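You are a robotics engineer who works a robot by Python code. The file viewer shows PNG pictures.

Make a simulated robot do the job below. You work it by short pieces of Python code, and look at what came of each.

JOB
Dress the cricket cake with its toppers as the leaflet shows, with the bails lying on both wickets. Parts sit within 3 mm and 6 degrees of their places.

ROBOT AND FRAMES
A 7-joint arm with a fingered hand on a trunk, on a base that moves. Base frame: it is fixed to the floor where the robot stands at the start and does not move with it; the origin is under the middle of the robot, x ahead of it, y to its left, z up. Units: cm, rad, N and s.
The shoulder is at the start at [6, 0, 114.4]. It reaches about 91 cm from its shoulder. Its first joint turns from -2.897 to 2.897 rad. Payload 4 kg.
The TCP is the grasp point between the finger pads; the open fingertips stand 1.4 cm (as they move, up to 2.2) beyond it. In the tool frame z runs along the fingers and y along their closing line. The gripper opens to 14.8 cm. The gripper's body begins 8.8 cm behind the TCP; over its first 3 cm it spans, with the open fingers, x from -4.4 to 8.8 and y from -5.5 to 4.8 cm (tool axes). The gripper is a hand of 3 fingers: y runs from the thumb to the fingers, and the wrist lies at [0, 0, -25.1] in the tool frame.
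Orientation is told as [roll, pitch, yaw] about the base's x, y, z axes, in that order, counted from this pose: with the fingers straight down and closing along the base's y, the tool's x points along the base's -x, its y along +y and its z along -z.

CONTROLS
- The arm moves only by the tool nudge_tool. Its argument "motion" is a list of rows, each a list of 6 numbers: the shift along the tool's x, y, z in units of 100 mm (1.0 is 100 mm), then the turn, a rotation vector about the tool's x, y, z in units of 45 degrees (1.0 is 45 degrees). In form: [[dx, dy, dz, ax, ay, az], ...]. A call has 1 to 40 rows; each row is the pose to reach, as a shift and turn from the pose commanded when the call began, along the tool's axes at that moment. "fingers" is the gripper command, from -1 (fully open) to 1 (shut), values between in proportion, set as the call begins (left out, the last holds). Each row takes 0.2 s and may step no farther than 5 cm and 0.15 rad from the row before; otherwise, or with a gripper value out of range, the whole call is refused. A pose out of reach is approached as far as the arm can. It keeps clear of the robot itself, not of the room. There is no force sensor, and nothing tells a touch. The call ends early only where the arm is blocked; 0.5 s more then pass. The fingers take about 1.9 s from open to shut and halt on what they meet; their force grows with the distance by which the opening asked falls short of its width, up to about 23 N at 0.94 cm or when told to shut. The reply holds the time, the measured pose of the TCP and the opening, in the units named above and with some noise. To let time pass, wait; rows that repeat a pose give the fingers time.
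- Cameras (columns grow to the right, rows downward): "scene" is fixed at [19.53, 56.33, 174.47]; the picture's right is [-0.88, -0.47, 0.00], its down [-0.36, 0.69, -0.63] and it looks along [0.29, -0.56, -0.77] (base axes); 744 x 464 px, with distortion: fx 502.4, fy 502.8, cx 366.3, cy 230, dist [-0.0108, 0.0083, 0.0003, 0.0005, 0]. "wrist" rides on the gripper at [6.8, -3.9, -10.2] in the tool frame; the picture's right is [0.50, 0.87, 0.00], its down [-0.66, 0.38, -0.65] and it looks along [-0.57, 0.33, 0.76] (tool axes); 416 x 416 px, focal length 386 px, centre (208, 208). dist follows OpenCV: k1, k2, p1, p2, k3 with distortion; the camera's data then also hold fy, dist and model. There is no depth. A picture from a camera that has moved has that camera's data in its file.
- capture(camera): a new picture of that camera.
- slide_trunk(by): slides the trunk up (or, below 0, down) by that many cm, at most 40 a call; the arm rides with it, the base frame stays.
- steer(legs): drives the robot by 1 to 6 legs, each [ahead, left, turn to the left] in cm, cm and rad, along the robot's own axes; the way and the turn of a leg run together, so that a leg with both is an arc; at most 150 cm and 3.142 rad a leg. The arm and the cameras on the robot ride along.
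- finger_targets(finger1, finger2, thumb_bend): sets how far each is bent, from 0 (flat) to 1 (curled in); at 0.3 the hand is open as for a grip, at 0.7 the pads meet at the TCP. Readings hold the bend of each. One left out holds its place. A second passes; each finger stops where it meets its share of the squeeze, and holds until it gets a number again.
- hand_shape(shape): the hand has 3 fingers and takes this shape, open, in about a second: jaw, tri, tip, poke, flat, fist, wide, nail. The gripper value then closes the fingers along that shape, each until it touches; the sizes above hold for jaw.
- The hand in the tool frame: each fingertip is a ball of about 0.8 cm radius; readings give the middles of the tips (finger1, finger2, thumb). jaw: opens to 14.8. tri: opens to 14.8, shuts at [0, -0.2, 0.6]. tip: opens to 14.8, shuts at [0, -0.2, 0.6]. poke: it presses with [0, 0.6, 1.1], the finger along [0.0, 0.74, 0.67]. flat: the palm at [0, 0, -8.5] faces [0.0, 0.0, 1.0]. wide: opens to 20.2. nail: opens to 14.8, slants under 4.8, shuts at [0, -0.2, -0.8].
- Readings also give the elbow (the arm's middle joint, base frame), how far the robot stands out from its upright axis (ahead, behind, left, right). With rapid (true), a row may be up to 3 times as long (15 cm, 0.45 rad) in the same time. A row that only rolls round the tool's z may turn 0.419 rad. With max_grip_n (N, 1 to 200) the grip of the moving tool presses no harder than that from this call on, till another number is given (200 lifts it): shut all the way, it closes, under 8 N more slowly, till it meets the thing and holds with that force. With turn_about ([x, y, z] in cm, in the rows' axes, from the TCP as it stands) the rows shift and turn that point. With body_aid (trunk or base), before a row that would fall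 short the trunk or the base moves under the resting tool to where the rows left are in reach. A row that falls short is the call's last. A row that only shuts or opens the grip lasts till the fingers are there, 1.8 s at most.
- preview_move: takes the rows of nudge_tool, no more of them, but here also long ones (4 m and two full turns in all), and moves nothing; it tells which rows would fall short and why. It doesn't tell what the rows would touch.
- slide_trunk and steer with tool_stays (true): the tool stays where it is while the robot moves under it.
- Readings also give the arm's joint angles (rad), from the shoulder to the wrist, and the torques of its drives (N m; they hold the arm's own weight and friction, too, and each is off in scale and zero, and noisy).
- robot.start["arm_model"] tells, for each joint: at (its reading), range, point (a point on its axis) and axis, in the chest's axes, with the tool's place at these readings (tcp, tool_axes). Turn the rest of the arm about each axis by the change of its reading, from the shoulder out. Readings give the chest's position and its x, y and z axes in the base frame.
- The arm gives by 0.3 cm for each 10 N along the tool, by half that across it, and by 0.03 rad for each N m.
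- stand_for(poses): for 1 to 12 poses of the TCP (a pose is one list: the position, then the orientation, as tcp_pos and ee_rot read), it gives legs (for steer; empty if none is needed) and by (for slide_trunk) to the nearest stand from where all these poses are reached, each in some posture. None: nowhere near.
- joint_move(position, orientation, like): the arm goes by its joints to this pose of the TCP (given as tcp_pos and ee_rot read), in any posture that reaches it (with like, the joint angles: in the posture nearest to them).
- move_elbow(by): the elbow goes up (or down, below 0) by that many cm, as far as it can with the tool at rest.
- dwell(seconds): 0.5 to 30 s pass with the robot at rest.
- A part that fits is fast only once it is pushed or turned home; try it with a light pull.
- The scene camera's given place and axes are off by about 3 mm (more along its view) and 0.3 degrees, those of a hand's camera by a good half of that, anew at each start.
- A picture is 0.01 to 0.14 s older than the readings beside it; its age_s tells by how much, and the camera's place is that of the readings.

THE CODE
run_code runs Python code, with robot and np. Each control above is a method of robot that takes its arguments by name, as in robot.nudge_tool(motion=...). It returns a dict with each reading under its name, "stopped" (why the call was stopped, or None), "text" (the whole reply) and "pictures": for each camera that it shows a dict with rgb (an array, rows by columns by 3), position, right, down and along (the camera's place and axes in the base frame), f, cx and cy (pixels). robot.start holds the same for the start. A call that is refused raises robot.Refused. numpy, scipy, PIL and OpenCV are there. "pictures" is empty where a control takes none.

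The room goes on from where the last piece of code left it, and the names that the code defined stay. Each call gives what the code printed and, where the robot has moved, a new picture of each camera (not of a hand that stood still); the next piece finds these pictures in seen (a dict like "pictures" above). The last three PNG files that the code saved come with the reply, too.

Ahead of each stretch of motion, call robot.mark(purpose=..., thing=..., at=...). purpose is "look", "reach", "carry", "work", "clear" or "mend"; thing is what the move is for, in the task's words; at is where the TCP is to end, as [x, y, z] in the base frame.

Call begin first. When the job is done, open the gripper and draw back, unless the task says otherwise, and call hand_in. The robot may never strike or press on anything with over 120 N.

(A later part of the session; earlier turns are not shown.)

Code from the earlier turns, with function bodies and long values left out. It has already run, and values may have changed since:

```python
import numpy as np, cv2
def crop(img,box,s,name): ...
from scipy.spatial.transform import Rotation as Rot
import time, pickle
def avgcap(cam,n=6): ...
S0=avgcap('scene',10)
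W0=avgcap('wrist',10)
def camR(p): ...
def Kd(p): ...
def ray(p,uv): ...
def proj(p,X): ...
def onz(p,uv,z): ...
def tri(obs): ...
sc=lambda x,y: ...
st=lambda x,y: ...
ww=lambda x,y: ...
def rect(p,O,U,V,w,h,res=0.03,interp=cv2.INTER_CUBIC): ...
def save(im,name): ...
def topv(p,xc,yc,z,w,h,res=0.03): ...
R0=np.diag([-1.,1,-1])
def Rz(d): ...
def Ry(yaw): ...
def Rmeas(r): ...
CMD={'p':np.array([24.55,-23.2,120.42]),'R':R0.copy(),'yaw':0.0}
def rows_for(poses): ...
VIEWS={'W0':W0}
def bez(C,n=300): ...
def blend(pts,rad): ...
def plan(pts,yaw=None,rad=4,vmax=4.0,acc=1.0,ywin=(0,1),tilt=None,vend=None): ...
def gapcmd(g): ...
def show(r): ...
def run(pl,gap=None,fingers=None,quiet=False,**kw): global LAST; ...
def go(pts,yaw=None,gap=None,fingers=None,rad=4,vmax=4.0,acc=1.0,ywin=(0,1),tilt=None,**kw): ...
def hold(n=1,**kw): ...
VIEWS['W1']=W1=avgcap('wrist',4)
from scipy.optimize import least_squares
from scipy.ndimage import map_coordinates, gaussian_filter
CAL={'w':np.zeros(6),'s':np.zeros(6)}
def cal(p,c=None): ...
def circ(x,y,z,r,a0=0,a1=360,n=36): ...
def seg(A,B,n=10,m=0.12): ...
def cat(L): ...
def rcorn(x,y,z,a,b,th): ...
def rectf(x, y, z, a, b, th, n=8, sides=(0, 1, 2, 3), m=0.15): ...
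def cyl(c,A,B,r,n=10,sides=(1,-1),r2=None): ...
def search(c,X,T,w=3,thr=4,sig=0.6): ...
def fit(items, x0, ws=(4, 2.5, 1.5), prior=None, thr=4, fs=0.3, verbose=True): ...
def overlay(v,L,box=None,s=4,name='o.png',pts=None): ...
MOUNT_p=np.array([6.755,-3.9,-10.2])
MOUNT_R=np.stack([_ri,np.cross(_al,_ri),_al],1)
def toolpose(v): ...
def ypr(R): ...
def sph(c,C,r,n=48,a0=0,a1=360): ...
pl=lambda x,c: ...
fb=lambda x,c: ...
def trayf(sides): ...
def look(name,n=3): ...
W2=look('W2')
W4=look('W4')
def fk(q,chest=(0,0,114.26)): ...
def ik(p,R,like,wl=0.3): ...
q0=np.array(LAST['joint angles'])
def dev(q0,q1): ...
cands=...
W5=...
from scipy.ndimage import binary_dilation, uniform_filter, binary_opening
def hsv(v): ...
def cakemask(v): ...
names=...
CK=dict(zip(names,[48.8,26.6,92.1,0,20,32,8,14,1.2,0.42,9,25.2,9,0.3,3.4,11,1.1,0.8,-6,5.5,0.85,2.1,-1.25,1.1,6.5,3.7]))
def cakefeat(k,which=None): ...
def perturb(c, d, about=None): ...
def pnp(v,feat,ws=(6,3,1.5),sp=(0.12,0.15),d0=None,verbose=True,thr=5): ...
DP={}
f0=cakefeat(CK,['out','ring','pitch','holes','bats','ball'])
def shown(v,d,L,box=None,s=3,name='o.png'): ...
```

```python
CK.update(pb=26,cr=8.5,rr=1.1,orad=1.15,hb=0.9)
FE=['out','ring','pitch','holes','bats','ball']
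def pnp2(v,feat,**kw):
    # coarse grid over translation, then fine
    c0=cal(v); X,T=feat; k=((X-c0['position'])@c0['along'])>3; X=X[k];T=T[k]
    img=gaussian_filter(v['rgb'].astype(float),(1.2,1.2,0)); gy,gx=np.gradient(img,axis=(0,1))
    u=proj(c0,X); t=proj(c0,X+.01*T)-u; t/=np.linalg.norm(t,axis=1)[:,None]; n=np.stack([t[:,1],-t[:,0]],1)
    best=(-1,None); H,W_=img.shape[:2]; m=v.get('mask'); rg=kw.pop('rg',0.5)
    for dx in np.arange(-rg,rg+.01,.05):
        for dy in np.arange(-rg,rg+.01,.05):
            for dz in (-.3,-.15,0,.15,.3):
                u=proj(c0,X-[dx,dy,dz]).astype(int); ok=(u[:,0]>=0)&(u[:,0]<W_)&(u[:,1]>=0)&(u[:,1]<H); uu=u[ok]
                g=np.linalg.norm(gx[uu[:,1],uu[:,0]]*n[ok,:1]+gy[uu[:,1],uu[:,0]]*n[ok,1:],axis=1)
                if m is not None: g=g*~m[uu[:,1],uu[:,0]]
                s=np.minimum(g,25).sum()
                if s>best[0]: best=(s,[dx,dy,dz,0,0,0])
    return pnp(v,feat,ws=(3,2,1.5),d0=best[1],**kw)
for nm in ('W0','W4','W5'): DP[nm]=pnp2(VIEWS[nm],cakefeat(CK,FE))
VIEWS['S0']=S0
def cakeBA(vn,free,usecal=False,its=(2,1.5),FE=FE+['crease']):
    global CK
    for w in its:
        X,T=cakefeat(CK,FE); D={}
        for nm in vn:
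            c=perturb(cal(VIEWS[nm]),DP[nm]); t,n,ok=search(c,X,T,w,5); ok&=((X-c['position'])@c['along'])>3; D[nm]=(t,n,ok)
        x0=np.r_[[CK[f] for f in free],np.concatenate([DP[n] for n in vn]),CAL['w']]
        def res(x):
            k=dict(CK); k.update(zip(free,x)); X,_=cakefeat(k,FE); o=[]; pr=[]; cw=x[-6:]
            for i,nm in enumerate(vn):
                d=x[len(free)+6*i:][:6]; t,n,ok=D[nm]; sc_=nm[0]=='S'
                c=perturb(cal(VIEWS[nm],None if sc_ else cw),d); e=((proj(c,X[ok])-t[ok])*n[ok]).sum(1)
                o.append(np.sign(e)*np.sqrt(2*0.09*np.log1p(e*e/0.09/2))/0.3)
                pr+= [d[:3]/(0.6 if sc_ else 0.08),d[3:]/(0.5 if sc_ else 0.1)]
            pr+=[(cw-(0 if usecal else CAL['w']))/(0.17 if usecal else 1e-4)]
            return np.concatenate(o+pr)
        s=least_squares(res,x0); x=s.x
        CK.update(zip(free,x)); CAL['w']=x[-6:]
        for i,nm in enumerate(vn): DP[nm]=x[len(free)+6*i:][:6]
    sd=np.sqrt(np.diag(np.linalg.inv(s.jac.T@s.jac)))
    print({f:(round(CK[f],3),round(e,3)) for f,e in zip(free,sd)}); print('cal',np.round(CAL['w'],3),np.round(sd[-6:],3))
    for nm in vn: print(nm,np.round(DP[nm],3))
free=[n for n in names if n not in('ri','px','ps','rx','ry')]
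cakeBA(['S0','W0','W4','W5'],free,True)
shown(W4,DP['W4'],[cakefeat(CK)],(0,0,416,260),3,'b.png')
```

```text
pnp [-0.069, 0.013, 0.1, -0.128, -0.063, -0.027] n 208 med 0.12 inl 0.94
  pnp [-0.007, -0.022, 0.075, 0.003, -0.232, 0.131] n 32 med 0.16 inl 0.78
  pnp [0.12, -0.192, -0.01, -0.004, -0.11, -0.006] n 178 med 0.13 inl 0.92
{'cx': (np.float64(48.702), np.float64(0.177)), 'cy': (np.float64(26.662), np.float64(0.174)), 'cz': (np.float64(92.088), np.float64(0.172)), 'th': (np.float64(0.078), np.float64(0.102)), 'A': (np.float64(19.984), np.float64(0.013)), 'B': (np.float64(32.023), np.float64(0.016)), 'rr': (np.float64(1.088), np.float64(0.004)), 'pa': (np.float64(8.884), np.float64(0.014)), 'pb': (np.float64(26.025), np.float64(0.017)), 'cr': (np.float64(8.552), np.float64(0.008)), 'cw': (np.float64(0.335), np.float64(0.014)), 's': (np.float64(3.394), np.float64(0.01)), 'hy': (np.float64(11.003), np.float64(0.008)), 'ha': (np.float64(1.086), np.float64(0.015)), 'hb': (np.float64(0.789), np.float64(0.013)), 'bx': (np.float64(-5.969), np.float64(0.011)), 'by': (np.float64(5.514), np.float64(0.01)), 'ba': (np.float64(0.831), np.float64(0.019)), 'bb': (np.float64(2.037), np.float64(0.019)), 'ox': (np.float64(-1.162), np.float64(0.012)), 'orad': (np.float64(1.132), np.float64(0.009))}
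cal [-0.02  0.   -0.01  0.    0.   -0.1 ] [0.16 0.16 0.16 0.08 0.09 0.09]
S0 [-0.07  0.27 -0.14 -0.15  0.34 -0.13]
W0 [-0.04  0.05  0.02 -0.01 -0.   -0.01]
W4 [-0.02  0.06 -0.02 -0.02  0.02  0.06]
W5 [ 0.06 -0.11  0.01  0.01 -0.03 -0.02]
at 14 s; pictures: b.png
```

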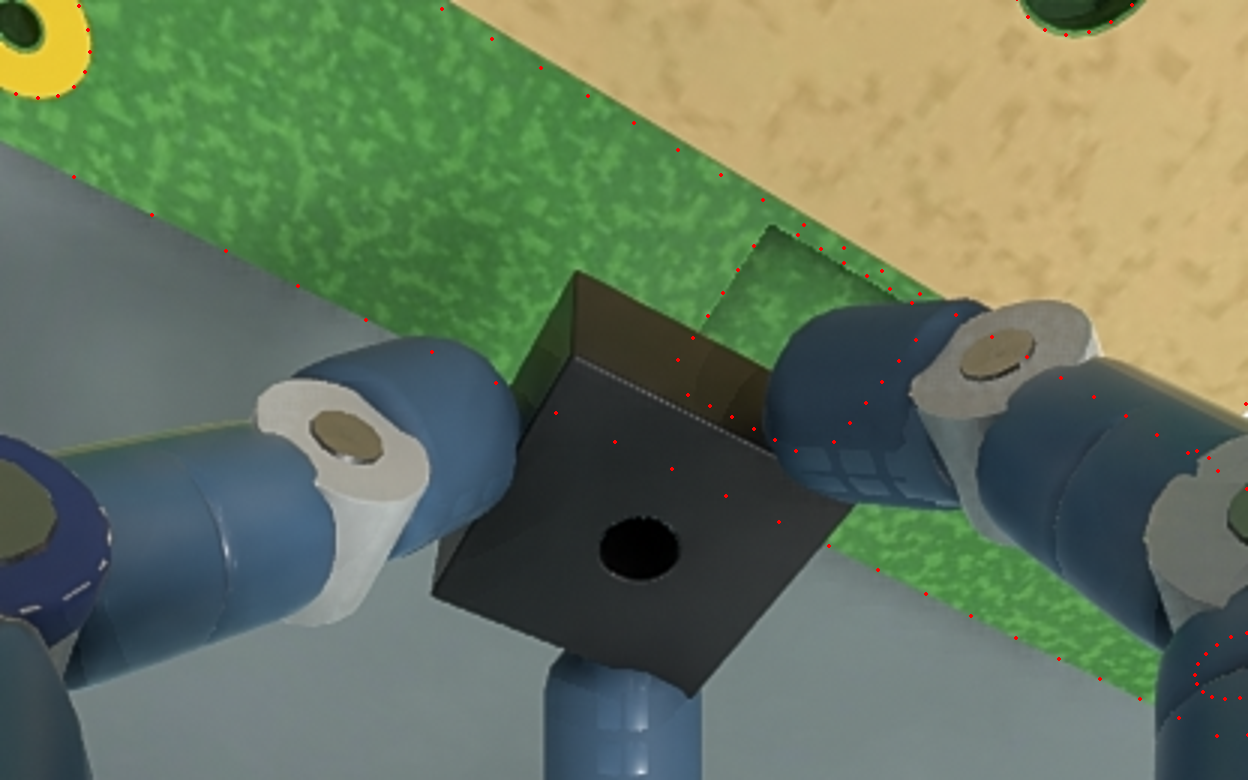

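```python
CK.update(po=-0.1,ho=0.0,pa=8.8,px=6.55)
def cakefeat(k,which=None):
    F={}
    F['out']=rectf(0,0,0,k['A'],k['B'],0,n=40,m=.02)
    F['ring']=cat([circ(i*k['rx'],j*k['ry'],0.0,k['rr'],n=24) for i in(1,-1) for j in(1,-1)])
    F['pitch']=cat([rectf(k['po'],0,0,k['pa'],k['pb'],0,n=50,m=.015,sides=(0,2)),rectf(k['po'],0,0,k['pa'],k['pb'],0,n=18,m=.04,sides=(1,3))])
    F['crease']=cat([seg([-4.2,j*k['cr']+i*k['cw']/2,0],[4.1,j*k['cr']+i*k['cw']/2,0],10,0) for i in(1,-1) for j in(1,-1)])
    F['holes']=cat([rectf(k['ho']+i*k['s'],j*k['hy'],0,k['ha'],k['hb'],0,n=2,m=.33) for i in(1,0,-1) for j in(1,-1)])
    F['bats']=cat([rectf(k['bx'],j*k['by'],0,k['ba'],k['bb'],0,n=3,m=.3) for j in(1,-1)])
    F['ball']=circ(k['ox'],0,0,k['orad'],n=24)
    F['recess']=rectf(k['px'],0,0,k['ps'],k['ps'],0,n=6)
    X,T=cat([F[w] for w in (which or F)]); R=Rz(k['th'])
    return X@R.T+[k['cx'],k['cy'],k['cz']],T@R.T
free=free+['po','ho']
cakeBA(['S0','W0','W4','W5'],free,True,its=(3,2,1.5))
shown(W4,DP['W4'],[cakefeat(CK)],(0,0,416,260),3,'b.png')
def cv(nm): 
    c=perturb(cal(VIEWS[nm]),DP[nm]); return c
def tocake(X): return (np.array(X)-[CK['cx'],CK['cy'],CK['cz']])@Rz(CK['th'])
def fromcake(X): return np.array(X,float)@Rz(CK['th']).T+[CK['cx'],CK['cy'],CK['cz']]
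print('corner W4',tocake(onz(cv('W4'),ww(770,225),CK['cz'])))
for uv in [(497,421),(593,468),(530,565),(426,514)]: print('recess',tocake(onz(cv('S0'),sc(*uv),CK['cz'])))
shown(S0,DP['S0'],[cakefeat(CK)],(240,305,295,360),20,'a.png')
shown(W0,DP['W0'],[cakefeat(CK)],(340,295,395,340),20,'c.png')
```

```text
{'cx': (np.float64(48.666), np.float64(0.177)), 'cy': (np.float64(26.686), np.float64(0.173)), 'cz': (np.float64(92.12), np.float64(0.172)), 'th': (np.float64(0.117), np.float64(0.1)), 'A': (np.float64(19.999), np.float64(0.011)), 'B': (np.float64(32.009), np.float64(0.014)), 'rr': (np.float64(1.088), np.float64(0.004)), 'pa': (np.float64(8.832), np.float64(0.008)), 'pb': (np.float64(26.018), np.float64(0.014)), 'cr': (np.float64(8.545), np.float64(0.007)), 'cw': (np.float64(0.346), np.float64(0.013)), 's': (np.float64(3.401), np.float64(0.009)), 'hy': (np.float64(11.001), np.float64(0.008)), 'ha': (np.float64(1.089), np.float64(0.014)), 'hb': (np.float64(0.789), np.float64(0.013)), 'bx': (np.float64(-5.992), np.float64(0.01)), 'by': (np.float64(5.517), np.float64(0.01)), 'ba': (np.float64(0.831), np.float64(0.019)), 'bb': (np.float64(2.037), np.float64(0.019)), 'ox': (np.float64(-1.191), np.float64(0.011)), 'orad': (np.float64(1.133), np.float64(0.008)), 'po': (np.float64(-0.091), np.float64(0.005)), 'ho': (np.float64(0.005), np.float64(0.008))}
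cal [-0.02  0.01 -0.    0.03  0.03 -0.12] [0.16 0.16 0.16 0.07 0.09 0.09]
S0 [-0.22  0.18 -0.1  -0.08  0.3  -0.11]
W0 [-0.04  0.06  0.06 -0.04 -0.05  0.03]
W4 [ 0.03  0.07 -0.07 -0.06  0.11  0.01]
W5 [ 0.02 -0.13  0.02  0.08 -0.06 -0.01]
corner W4 [ 4.79 -1.87  0.  ]
recess [ 8.27 -1.82  0.  ]
recess [ 4.77 -1.85 -0.  ]
recess [4.63 1.69 0.  ]
recess [8.35 1.77 0.  ]
at 14 s; pictures: b.png, a.png, c.png
```

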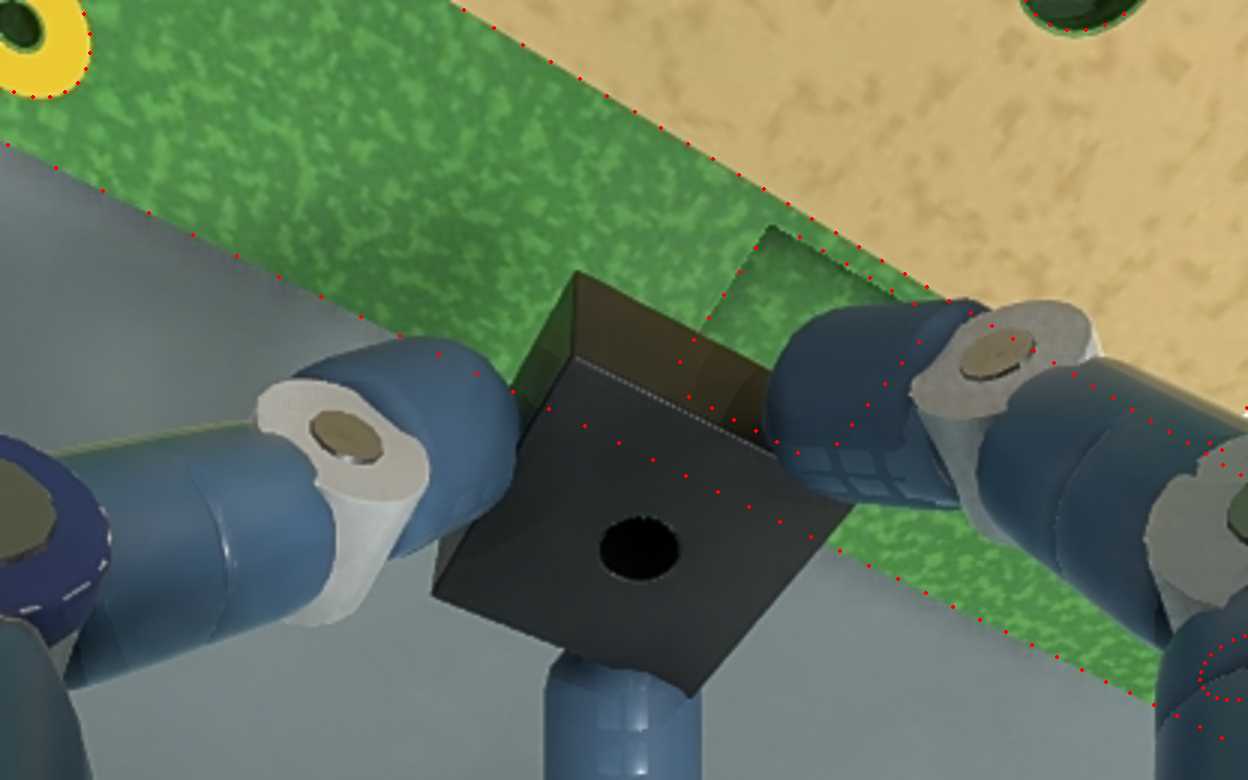

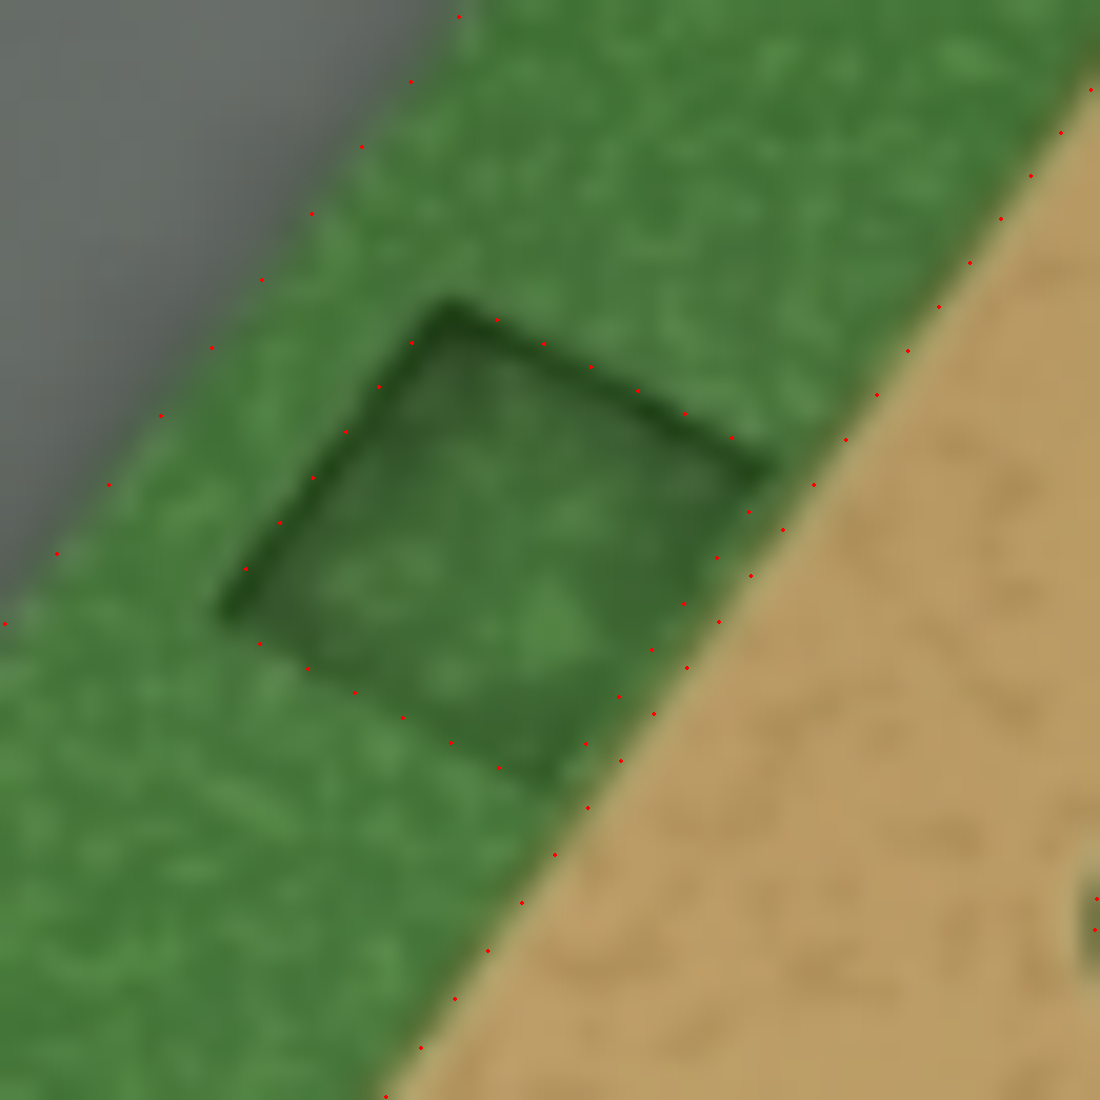

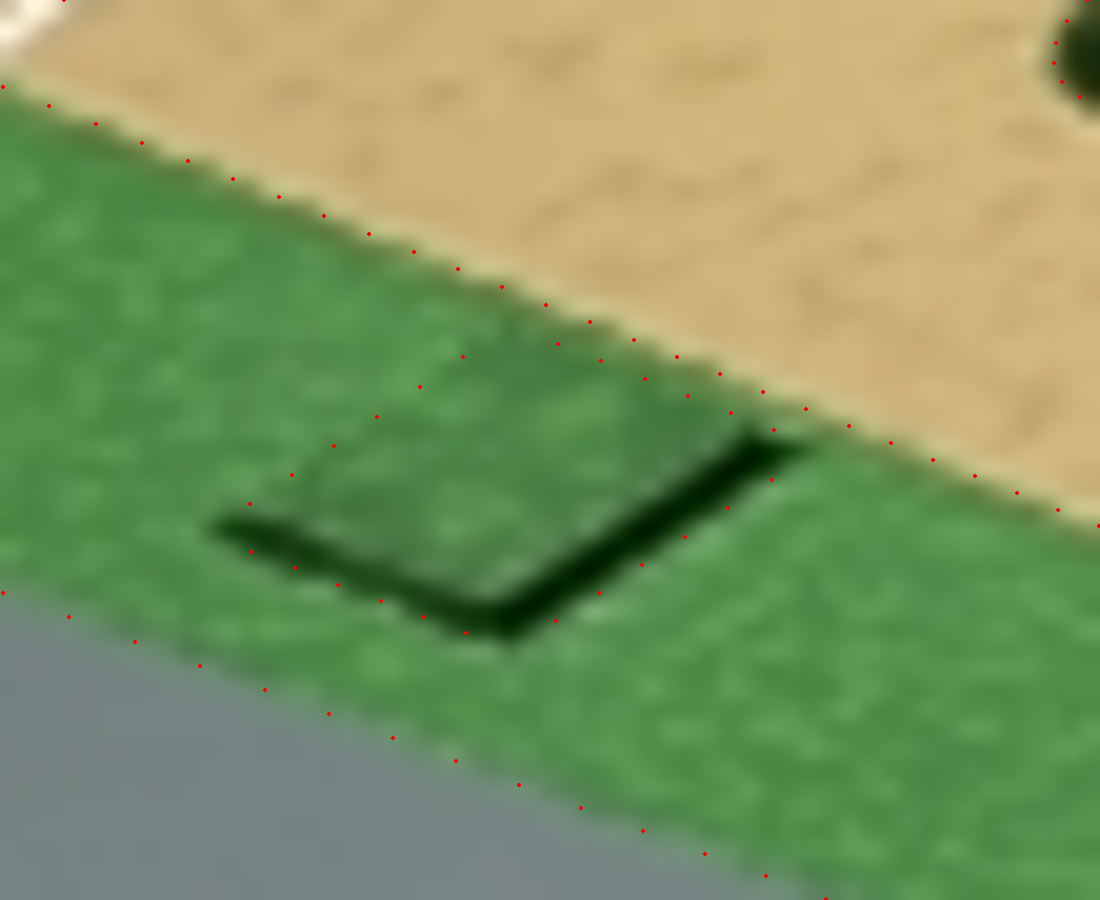

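```python
CK.update(px=6.6,ps=3.7,ox=-1.2,bx=-6.0,by=5.5,s=3.4,hy=11.0,ho=0,A=20,B=32)
def inhand(v):
    q={k:v[k] for k in('rgb','f','cx','cy')}; R=R0@MOUNT_R
    q['position']=R0@MOUNT_p; q['right'],q['down'],q['along']=R.T; return q
def place6(x,F):
    R=Rot.from_euler('xyz',x[3:6],degrees=True).as_matrix(); return F[0]@R.T+x[:3],F[1]@R.T
def fmask(v,it=3):
    H,S_,V=hsv(v); return binary_dilation(binary_opening((H>190)&(H<222)&(S_>0.33)&(S_<0.7),iterations=2),iterations=it)
def plf(a,h=2.0,hr=.45):
    C=rcorn(0,0,0,a,a,0); dn=np.array([0,0,-h])
    return cat([rectf(0,0,0,a,a,0,n=16,m=.05),circ(0,0,0,hr,n=16),rectf(0,0,-h,a,a,0,n=12,sides=(2,3),m=.05),seg(C[0],C[0]+dn,4,.2)])
for nm in ('W2','W3','W4','W5'):
    h=inhand(VIEWS[nm]); h['mask']=fmask(h)
    for a in (3.52,3.6):
        print(nm,a,end=''); x=fit([(h,lambda x,c:place6(x,plf(a,x[6],x[7])))],[0,0.15 if nm!='W2' else 0,-0.1,0,0,0,2,.45],ws=(6,3,1.5),thr=2)
overlay(h,[place6(x,plf(a,x[6],x[7]))],(130,70,300,250),6,'o.png'); xh=x
```

```text
W2 3.52  fit [0.036, -0.018, -0.176, -0.61, -0.933, 0.203, 2.018, 0.45] n 103 med|r| 0.09 inl 0.9
W2 3.6  fit [0.19, 0.07, -0.412, -0.61, -0.932, 0.203, 2.064, 0.46] n 103 med|r| 0.09 inl 0.9
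W3 3.52  fit [-0.088, 0.05, -0.05, -0.843, 0.207, 0.324, 1.951, 0.45] n 73 med|r| 0.13 inl 0.89
W3 3.6  fit [0.063, 0.14, -0.285, -0.826, 0.245, 0.339, 1.997, 0.461] n 74 med|r| 0.13 inl 0.89
W4 3.52  fit [-0.096, 0.116, -0.049, -0.935, 0.28, 0.582, 1.914, 0.435] n 75 med|r| 0.09 inl 0.91
W4 3.6  fit [0.055, 0.207, -0.282, -0.935, 0.279, 0.582, 1.957, 0.444] n 75 med|r| 0.09 inl 0.91
W5 3.52  fit [-0.075, 0.165, -0.048, -1.101, -0.219, 0.543, 1.945, 0.448] n 76 med|r| 0.07 inl 0.99
W5 3.6  fit [0.076, 0.258, -0.281, -1.101, -0.219, 0.543, 1.989, 0.458] n 76 med|r| 0.07 inl 0.99
at 14 s; pictures: o.png
```

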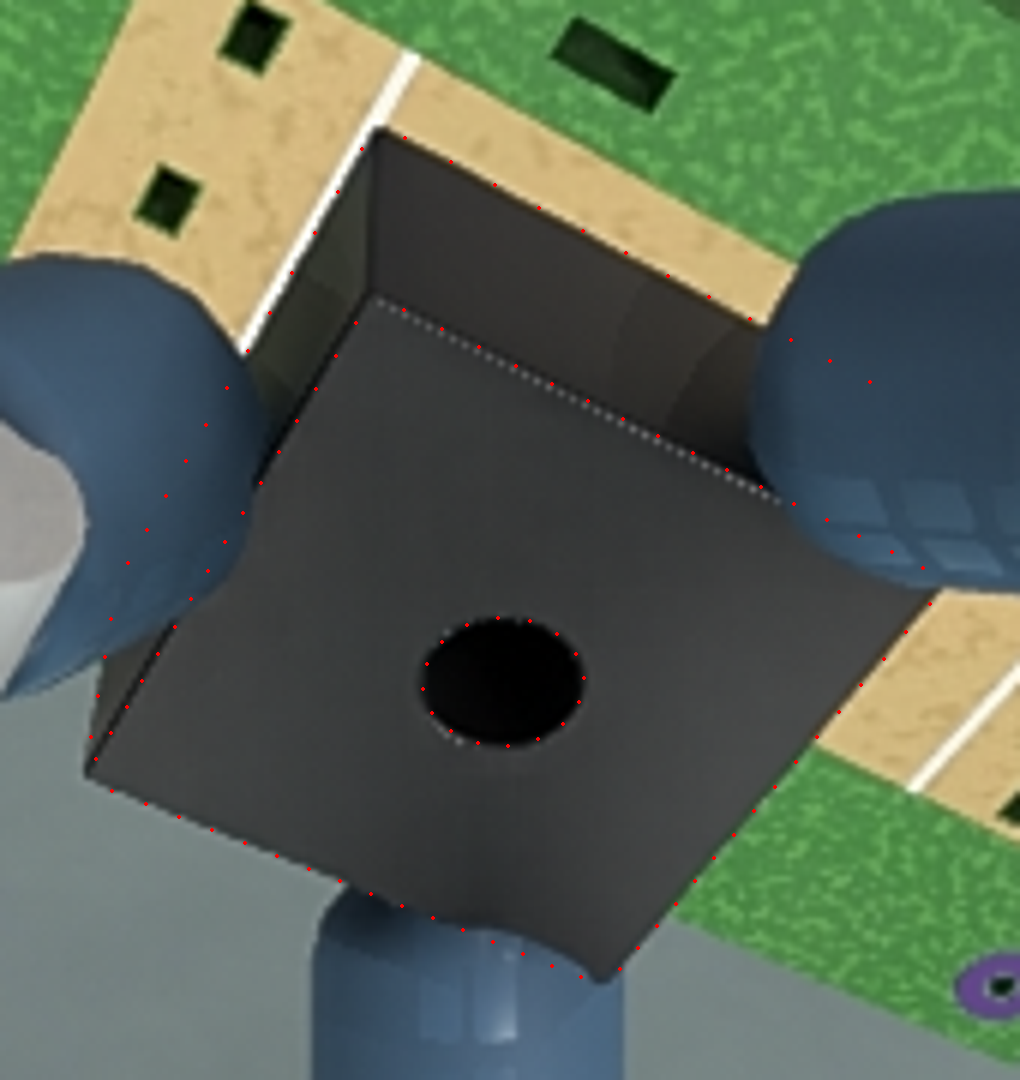

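```python
K=dict(tx=47.6,ty=-17.9,tz=88.2,ta=26.9,tb=33.9,tth=0,
 plx=43.2,ply=-29.67,plz=90.3,pla=3.53,plth=20.3,plr=.45,
 cupx=44.1,cupy=-20.66,cupz=92.55,cupr=2.0,cupi=1.65,footz=88.4,footr=1.1,
 lidx=45.47,lidy=-9.85,knobz=91.1,knobr=.6,lidz=88.5,lidr=2.0)
FT={'tray':lambda k,c: rectf(k['tx'],k['ty'],k['tz'],k['ta'],k['tb'],k['tth'],n=30,m=.03),
'plinth':lambda k,c: cat([rectf(k['plx'],k['ply'],k['plz'],k['pla'],k['pla'],k['plth'],n=10,m=.1),circ(k['plx'],k['ply'],k['plz'],k['plr'],n=12)]),
'plbot':lambda k,c: rectf(k['plx'],k['ply'],k['tz'],k['pla'],k['pla'],k['plth'],n=8,sides=(2,)),
'cup':lambda k,c: cat([circ(k['cupx'],k['cupy'],k['cupz'],k['cupr'],n=30),circ(k['cupx'],k['cupy'],k['cupz'],k['cupi'],n=30)]),
'foot':lambda k,c: circ(k['cupx'],k['cupy'],k['footz'],k['footr'],110,300,12),
'knob':lambda k,c: circ(k['lidx'],k['lidy'],k['knobz'],k['knobr'],n=14),
'lid':lambda k,c: circ(k['lidx'],k['lidy'],k['lidz'],k['lidr'],80,330,24)}
for nm in('W1','W2'): DP[nm]=np.zeros(6)
DP['W2']=np.array([-.1,.1,0,0,0,0.])*np.array([1,-1,1,1,1,1])*np.array([-0,1,1,1,1,1])
DP['W2']=pnp(dict(W2,mask=None),cat([FT[f](K,0) for f in('plinth',)]),ws=(7,4,2),thr=2)
def showv(nm,fs,box=None,s=3,name='o.png',k=None): return shown(VIEWS[nm],DP[nm],[FT[f](k or K,cv(nm)) for f in fs],box,s,name)
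showv('W0',FT,(0,0,330,290),4,'a.png'); showv('W1',FT,None,3,'b.png'); showv('W2',FT,None,3,'c.png')
```

```text
pnp [-0.194, 0.006, 0.098, -0.034, 0.404, -0.264] n 52 med 0.08 inl 0.9
at 14 s; pictures: a.png, b.png, c.png
```

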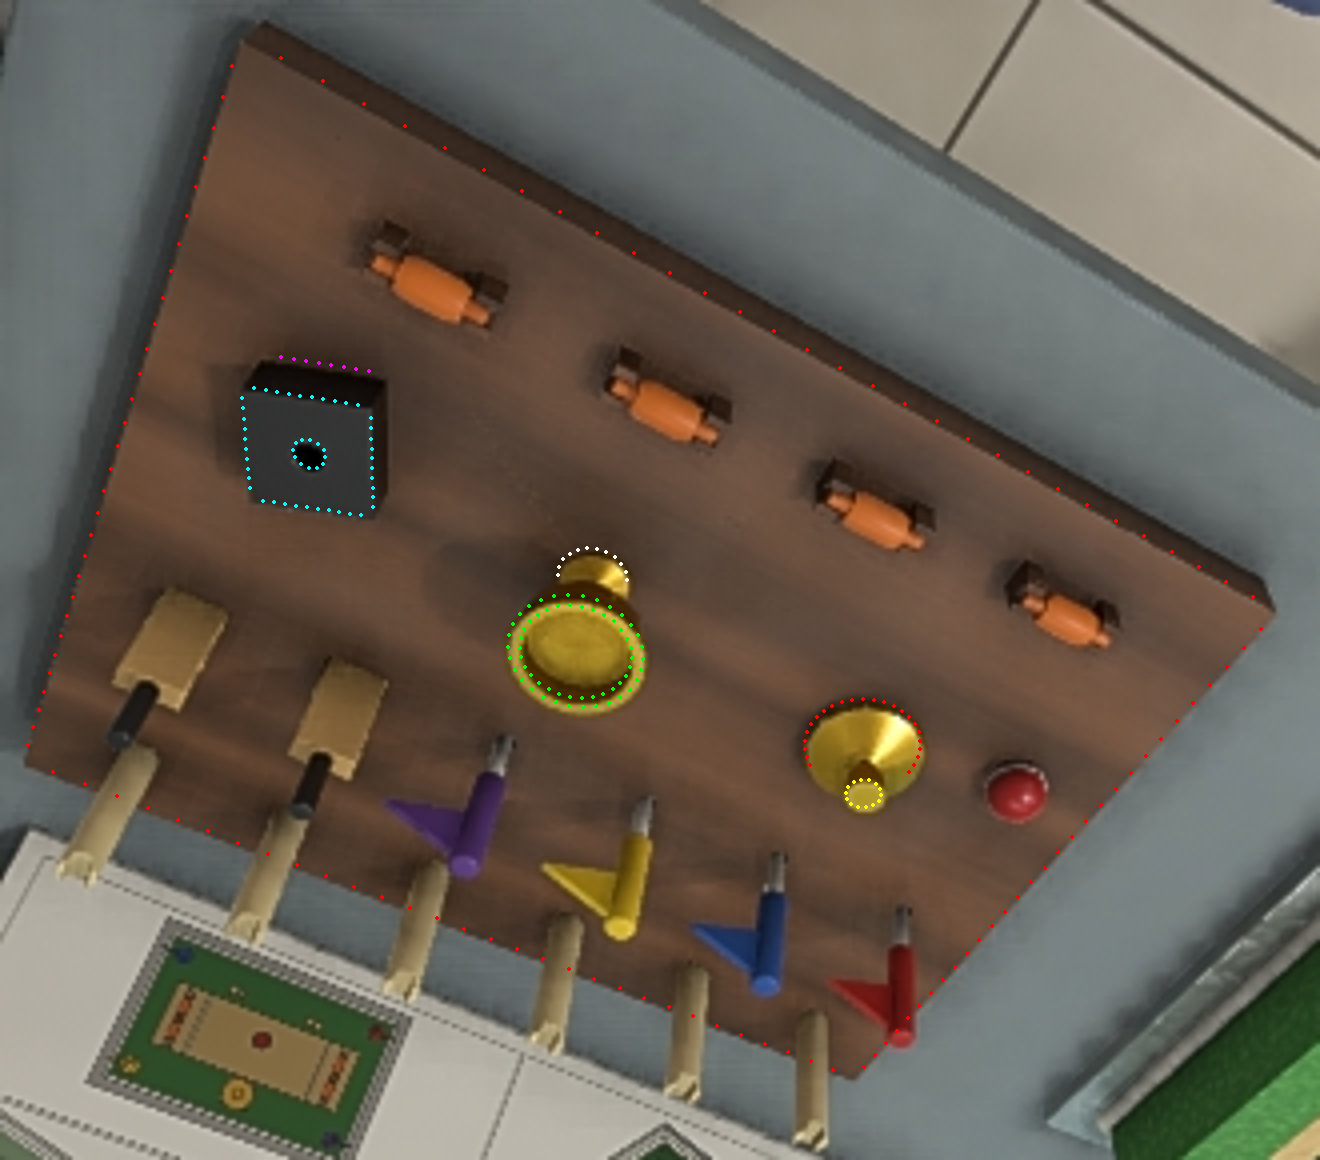

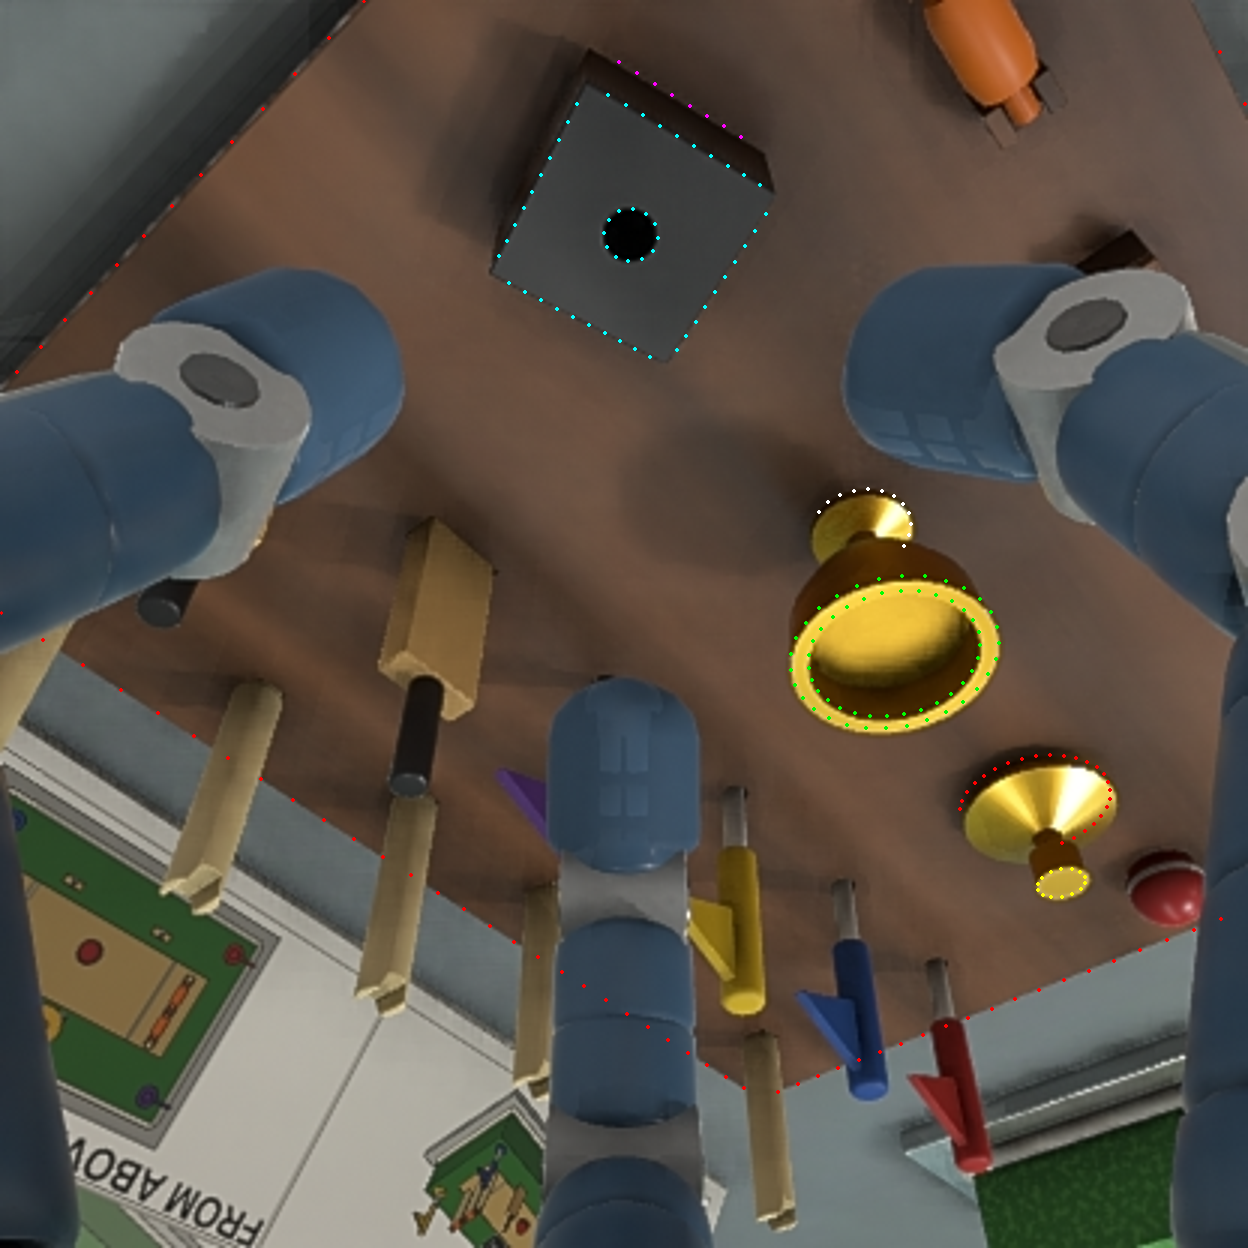

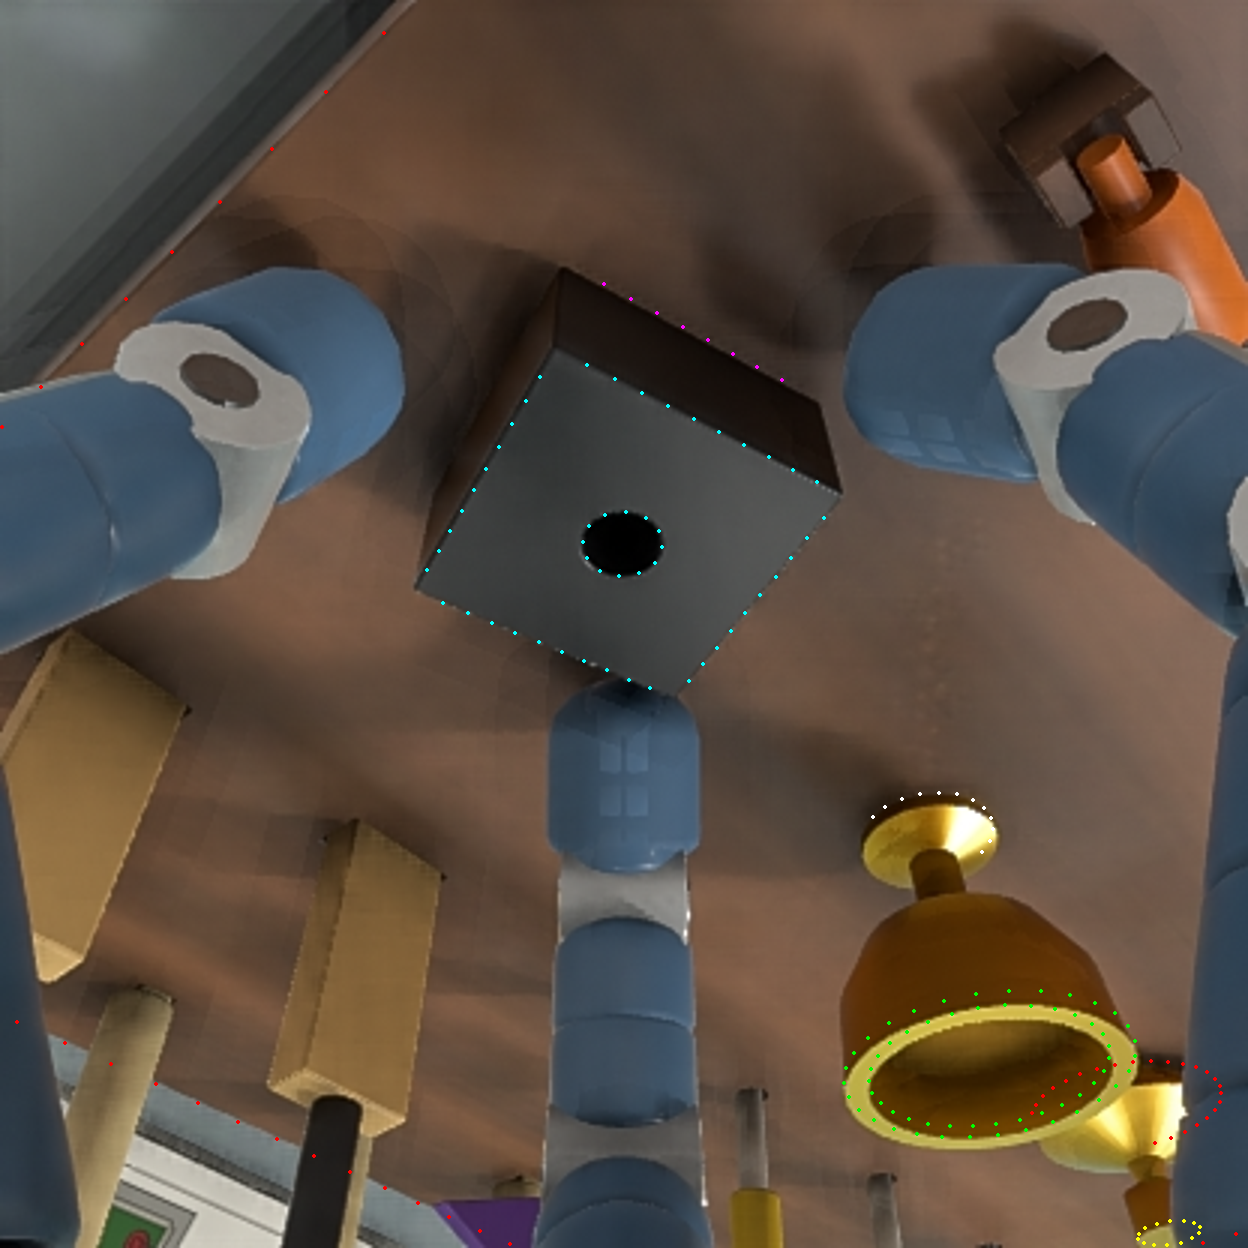

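```python
K.update(CK); CK=K
FT['cake']=lambda k,c: cakefeat(k,FE+['crease'])
K.update(lidz=88.9,footz=88.5,plh=2.0)
FT['plbot']=lambda k,c: rectf(k['plx'],k['ply'],k['plz']-k['plh'],k['pla'],k['pla'],k['plth'],n=8,sides=(2,))
FT['foot']=lambda k,c: circ(k['cupx'],k['cupy'],k['footz'],k['footr'],0,360,24)
FT['lid']=lambda k,c: circ(k['lidx'],k['lidy'],k['lidz'],k['lidr'],0,360,36)
def BA(OBS,free,usecal=False,ws=(4,2.5,1.5),fixed=(),sp=(0.08,0.1),thr=3,pri={},quiet=False):
    vn=[n for n in OBS if n not in fixed]
    for w in ws:
        D={}
        for nm,fs in OBS.items():
            c=cv(nm)
            for f in fs:
                cc=dict(c); 
                if f!='cake':
                    if 'fm' not in VIEWS[nm]: VIEWS[nm]['fm']=fmask(VIEWS[nm]) if nm[0]=='W' else None
                    cc['mask']=VIEWS[nm]['fm']
                X,T=FT[f](K,c); t,n,ok=search(cc,X,T,w,thr); ok&=((X-c['position'])@c['along'])>3; D[nm,f]=(t,n,ok)
        x0=np.r_[[K[f] for f in free],np.concatenate([DP[n] for n in vn]) if vn else [],CAL['w'] if usecal else []]
        s2=max(.3,w/5)**2
        def res(x,parts=False):
            k=dict(K); k.update(zip(free,x)); o=[]; pr=[]; cw=x[-6:] if usecal else CAL['w']; ps={}
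            for nm,fs in OBS.items():
                sc_=nm[0]=='S'
                if nm in vn:
                    d=x[len(free)+6*vn.index(nm):][:6]; pr+=[d[:3]/(0.6 if sc_ else sp[0]),d[3:]/(0.5 if sc_ else sp[1])]
                else: d=DP[nm]
                c=perturb(cal(VIEWS[nm],None if sc_ else cw),d)
                for f in fs:
                    t,n,ok=D[nm,f]
                    if ok.sum()==0: continue
                    e=((proj(c,FT[f](k,c)[0][ok])-t[ok])*n[ok]).sum(1); ps[nm,f]=e
                    o.append(np.sign(e)*np.sqrt(s2*np.log1p(e*e/s2))/0.3)
            if parts: return ps
            if usecal: pr+=[cw/0.17]
            pr+=[[(k[a]-m)/sg] for a,(m,sg) in pri.items()]
            pr+=[(x[:len(free)]-x0[:len(free)])/20]
            return np.concatenate(o+pr)
        s=least_squares(res,x0,max_nfev=25); x=s.x
        K.update(zip(free,x))
        if usecal: CAL['w']=x[-6:]
        for i,nm in enumerate(vn): DP[nm]=x[len(free)+6*i:][:6]
    sd=np.sqrt(np.diag(np.linalg.inv(s.jac.T@s.jac)))
    print(' '.join(f'{f}={K[f]:.3f}({e:.2f})' for f,e in zip(free,sd)))
    if usecal: print('cal',np.round(CAL['w'],3),np.round(sd[-6:],3))
    for i,nm in enumerate(vn): print(' ',nm,np.round(DP[nm],3),'sd',np.round(sd[len(free)+6*i:][:6],3))
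    if not quiet: print('  '+' '.join(f'{a}:{b}:{len(e)}/{np.median(abs(e)):.2f}' for (a,b),e in res(x,True).items()))
DP['W2']=np.array([-0.11,0.08,0.06,0,0,0]); K['cupz']=92.65
OBS={'S0':['cake','tray','plinth','cup'],'W0':['cake','tray','plinth','plbot','cup','knob','lid'],'W1':['tray','plinth','plbot','cup','knob','lid','foot'],'W2':['tray','plinth','plbot','cup','foot'],'W4':['cake'],'W5':['cake']}
fr=['tx','ty','tz','ta','tb','tth','plx','ply','plz','pla','plth','plr','plh','cupx','cupy','cupz','cupr','cupi','footz','footr','lidx','lidy','knobz','knobr','lidz','lidr','cx','cy','cz','th']
t=time.time(); BA(OBS,fr,True,ws=(4,3,2,1.5)); print(time.time()-t)
showv('W1',OBS['W1'],None,3,'b.png'); showv('W2',OBS['W2'],None,3,'c.png')
```

```text
tx=47.737(0.14) ty=-17.857(0.14) tz=88.204(0.17) ta=26.989(0.02) tb=33.971(0.03) tth=0.036(0.08) plx=43.336(0.14) ply=-29.643(0.14) plz=90.203(0.17) pla=3.547(0.01) plth=20.556(0.13) plr=0.450(0.00) plh=1.979(0.01) cupx=44.237(0.14) cupy=-20.555(0.14) cupz=92.611(0.17) cupr=2.003(0.00) cupi=1.661(0.00) footz=88.508(0.17) footr=1.104(0.00) lidx=45.531(0.14) lidy=-9.745(0.14) knobz=91.117(0.17) knobr=0.654(0.01) lidz=88.897(0.17) lidr=2.004(0.01) cx=48.677(0.14) cy=26.680(0.14) cz=92.077(0.17) th=0.105(0.08)
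cal [-0.01  0.01 -0.    0.01 -0.01 -0.14] [0.14 0.15 0.15 0.05 0.07 0.07]
  S0 [-0.23  0.08 -0.1  -0.01  0.29 -0.1 ] sd [0.18 0.17 0.18 0.04 0.06 0.08]
  W0 [-0.04  0.05  0.05 -0.03  0.01  0.03] sd [0.05 0.05 0.05 0.05 0.06 0.05]
  W1 [ 0.07 -0.02  0.07  0.03 -0.01  0.05] sd [0.05 0.05 0.04 0.06 0.06 0.05]
  W2 [-0.07  0.02  0.01 -0.04 -0.1  -0.05] sd [0.05 0.05 0.04 0.06 0.06 0.06]
  W4 [ 0.03  0.06 -0.12 -0.02  0.1   0.02] sd [0.06 0.05 0.04 0.08 0.09 0.06]
  W5 [ 0.02 -0.11 -0.01  0.06 -0.03 -0.02] sd [0.05 0.05 0.04 0.06 0.07 0.05]
  S0:cake:504/0.06 S0:tray:116/0.09 S0:plinth:52/0.15 S0:cup:60/0.33 W0:cake:313/0.10 W0:tray:117/0.07 W0:plinth:52/0.19 W0:plbot:8/0.13 W0:cup:60/0.06 W0:knob:14/0.03 W0:lid:33/0.12 W1:tray:49/0.06 W1:plinth:52/0.12 W1:plbot:8/0.17 W1:cup:60/0.10 W1:knob:14/0.12 W1:lid:33/0.07 W1:foot:19/0.11 W2:tray:17/0.14 W2:plinth:50/0.14 W2:plbot:8/0.02 W2:cup:60/0.10 W2:foot:21/0.07 W4:cake:55/0.10 W5:cake:273/0.10
214.1091845035553
at 14 s; pictures: b.png, c.png
```

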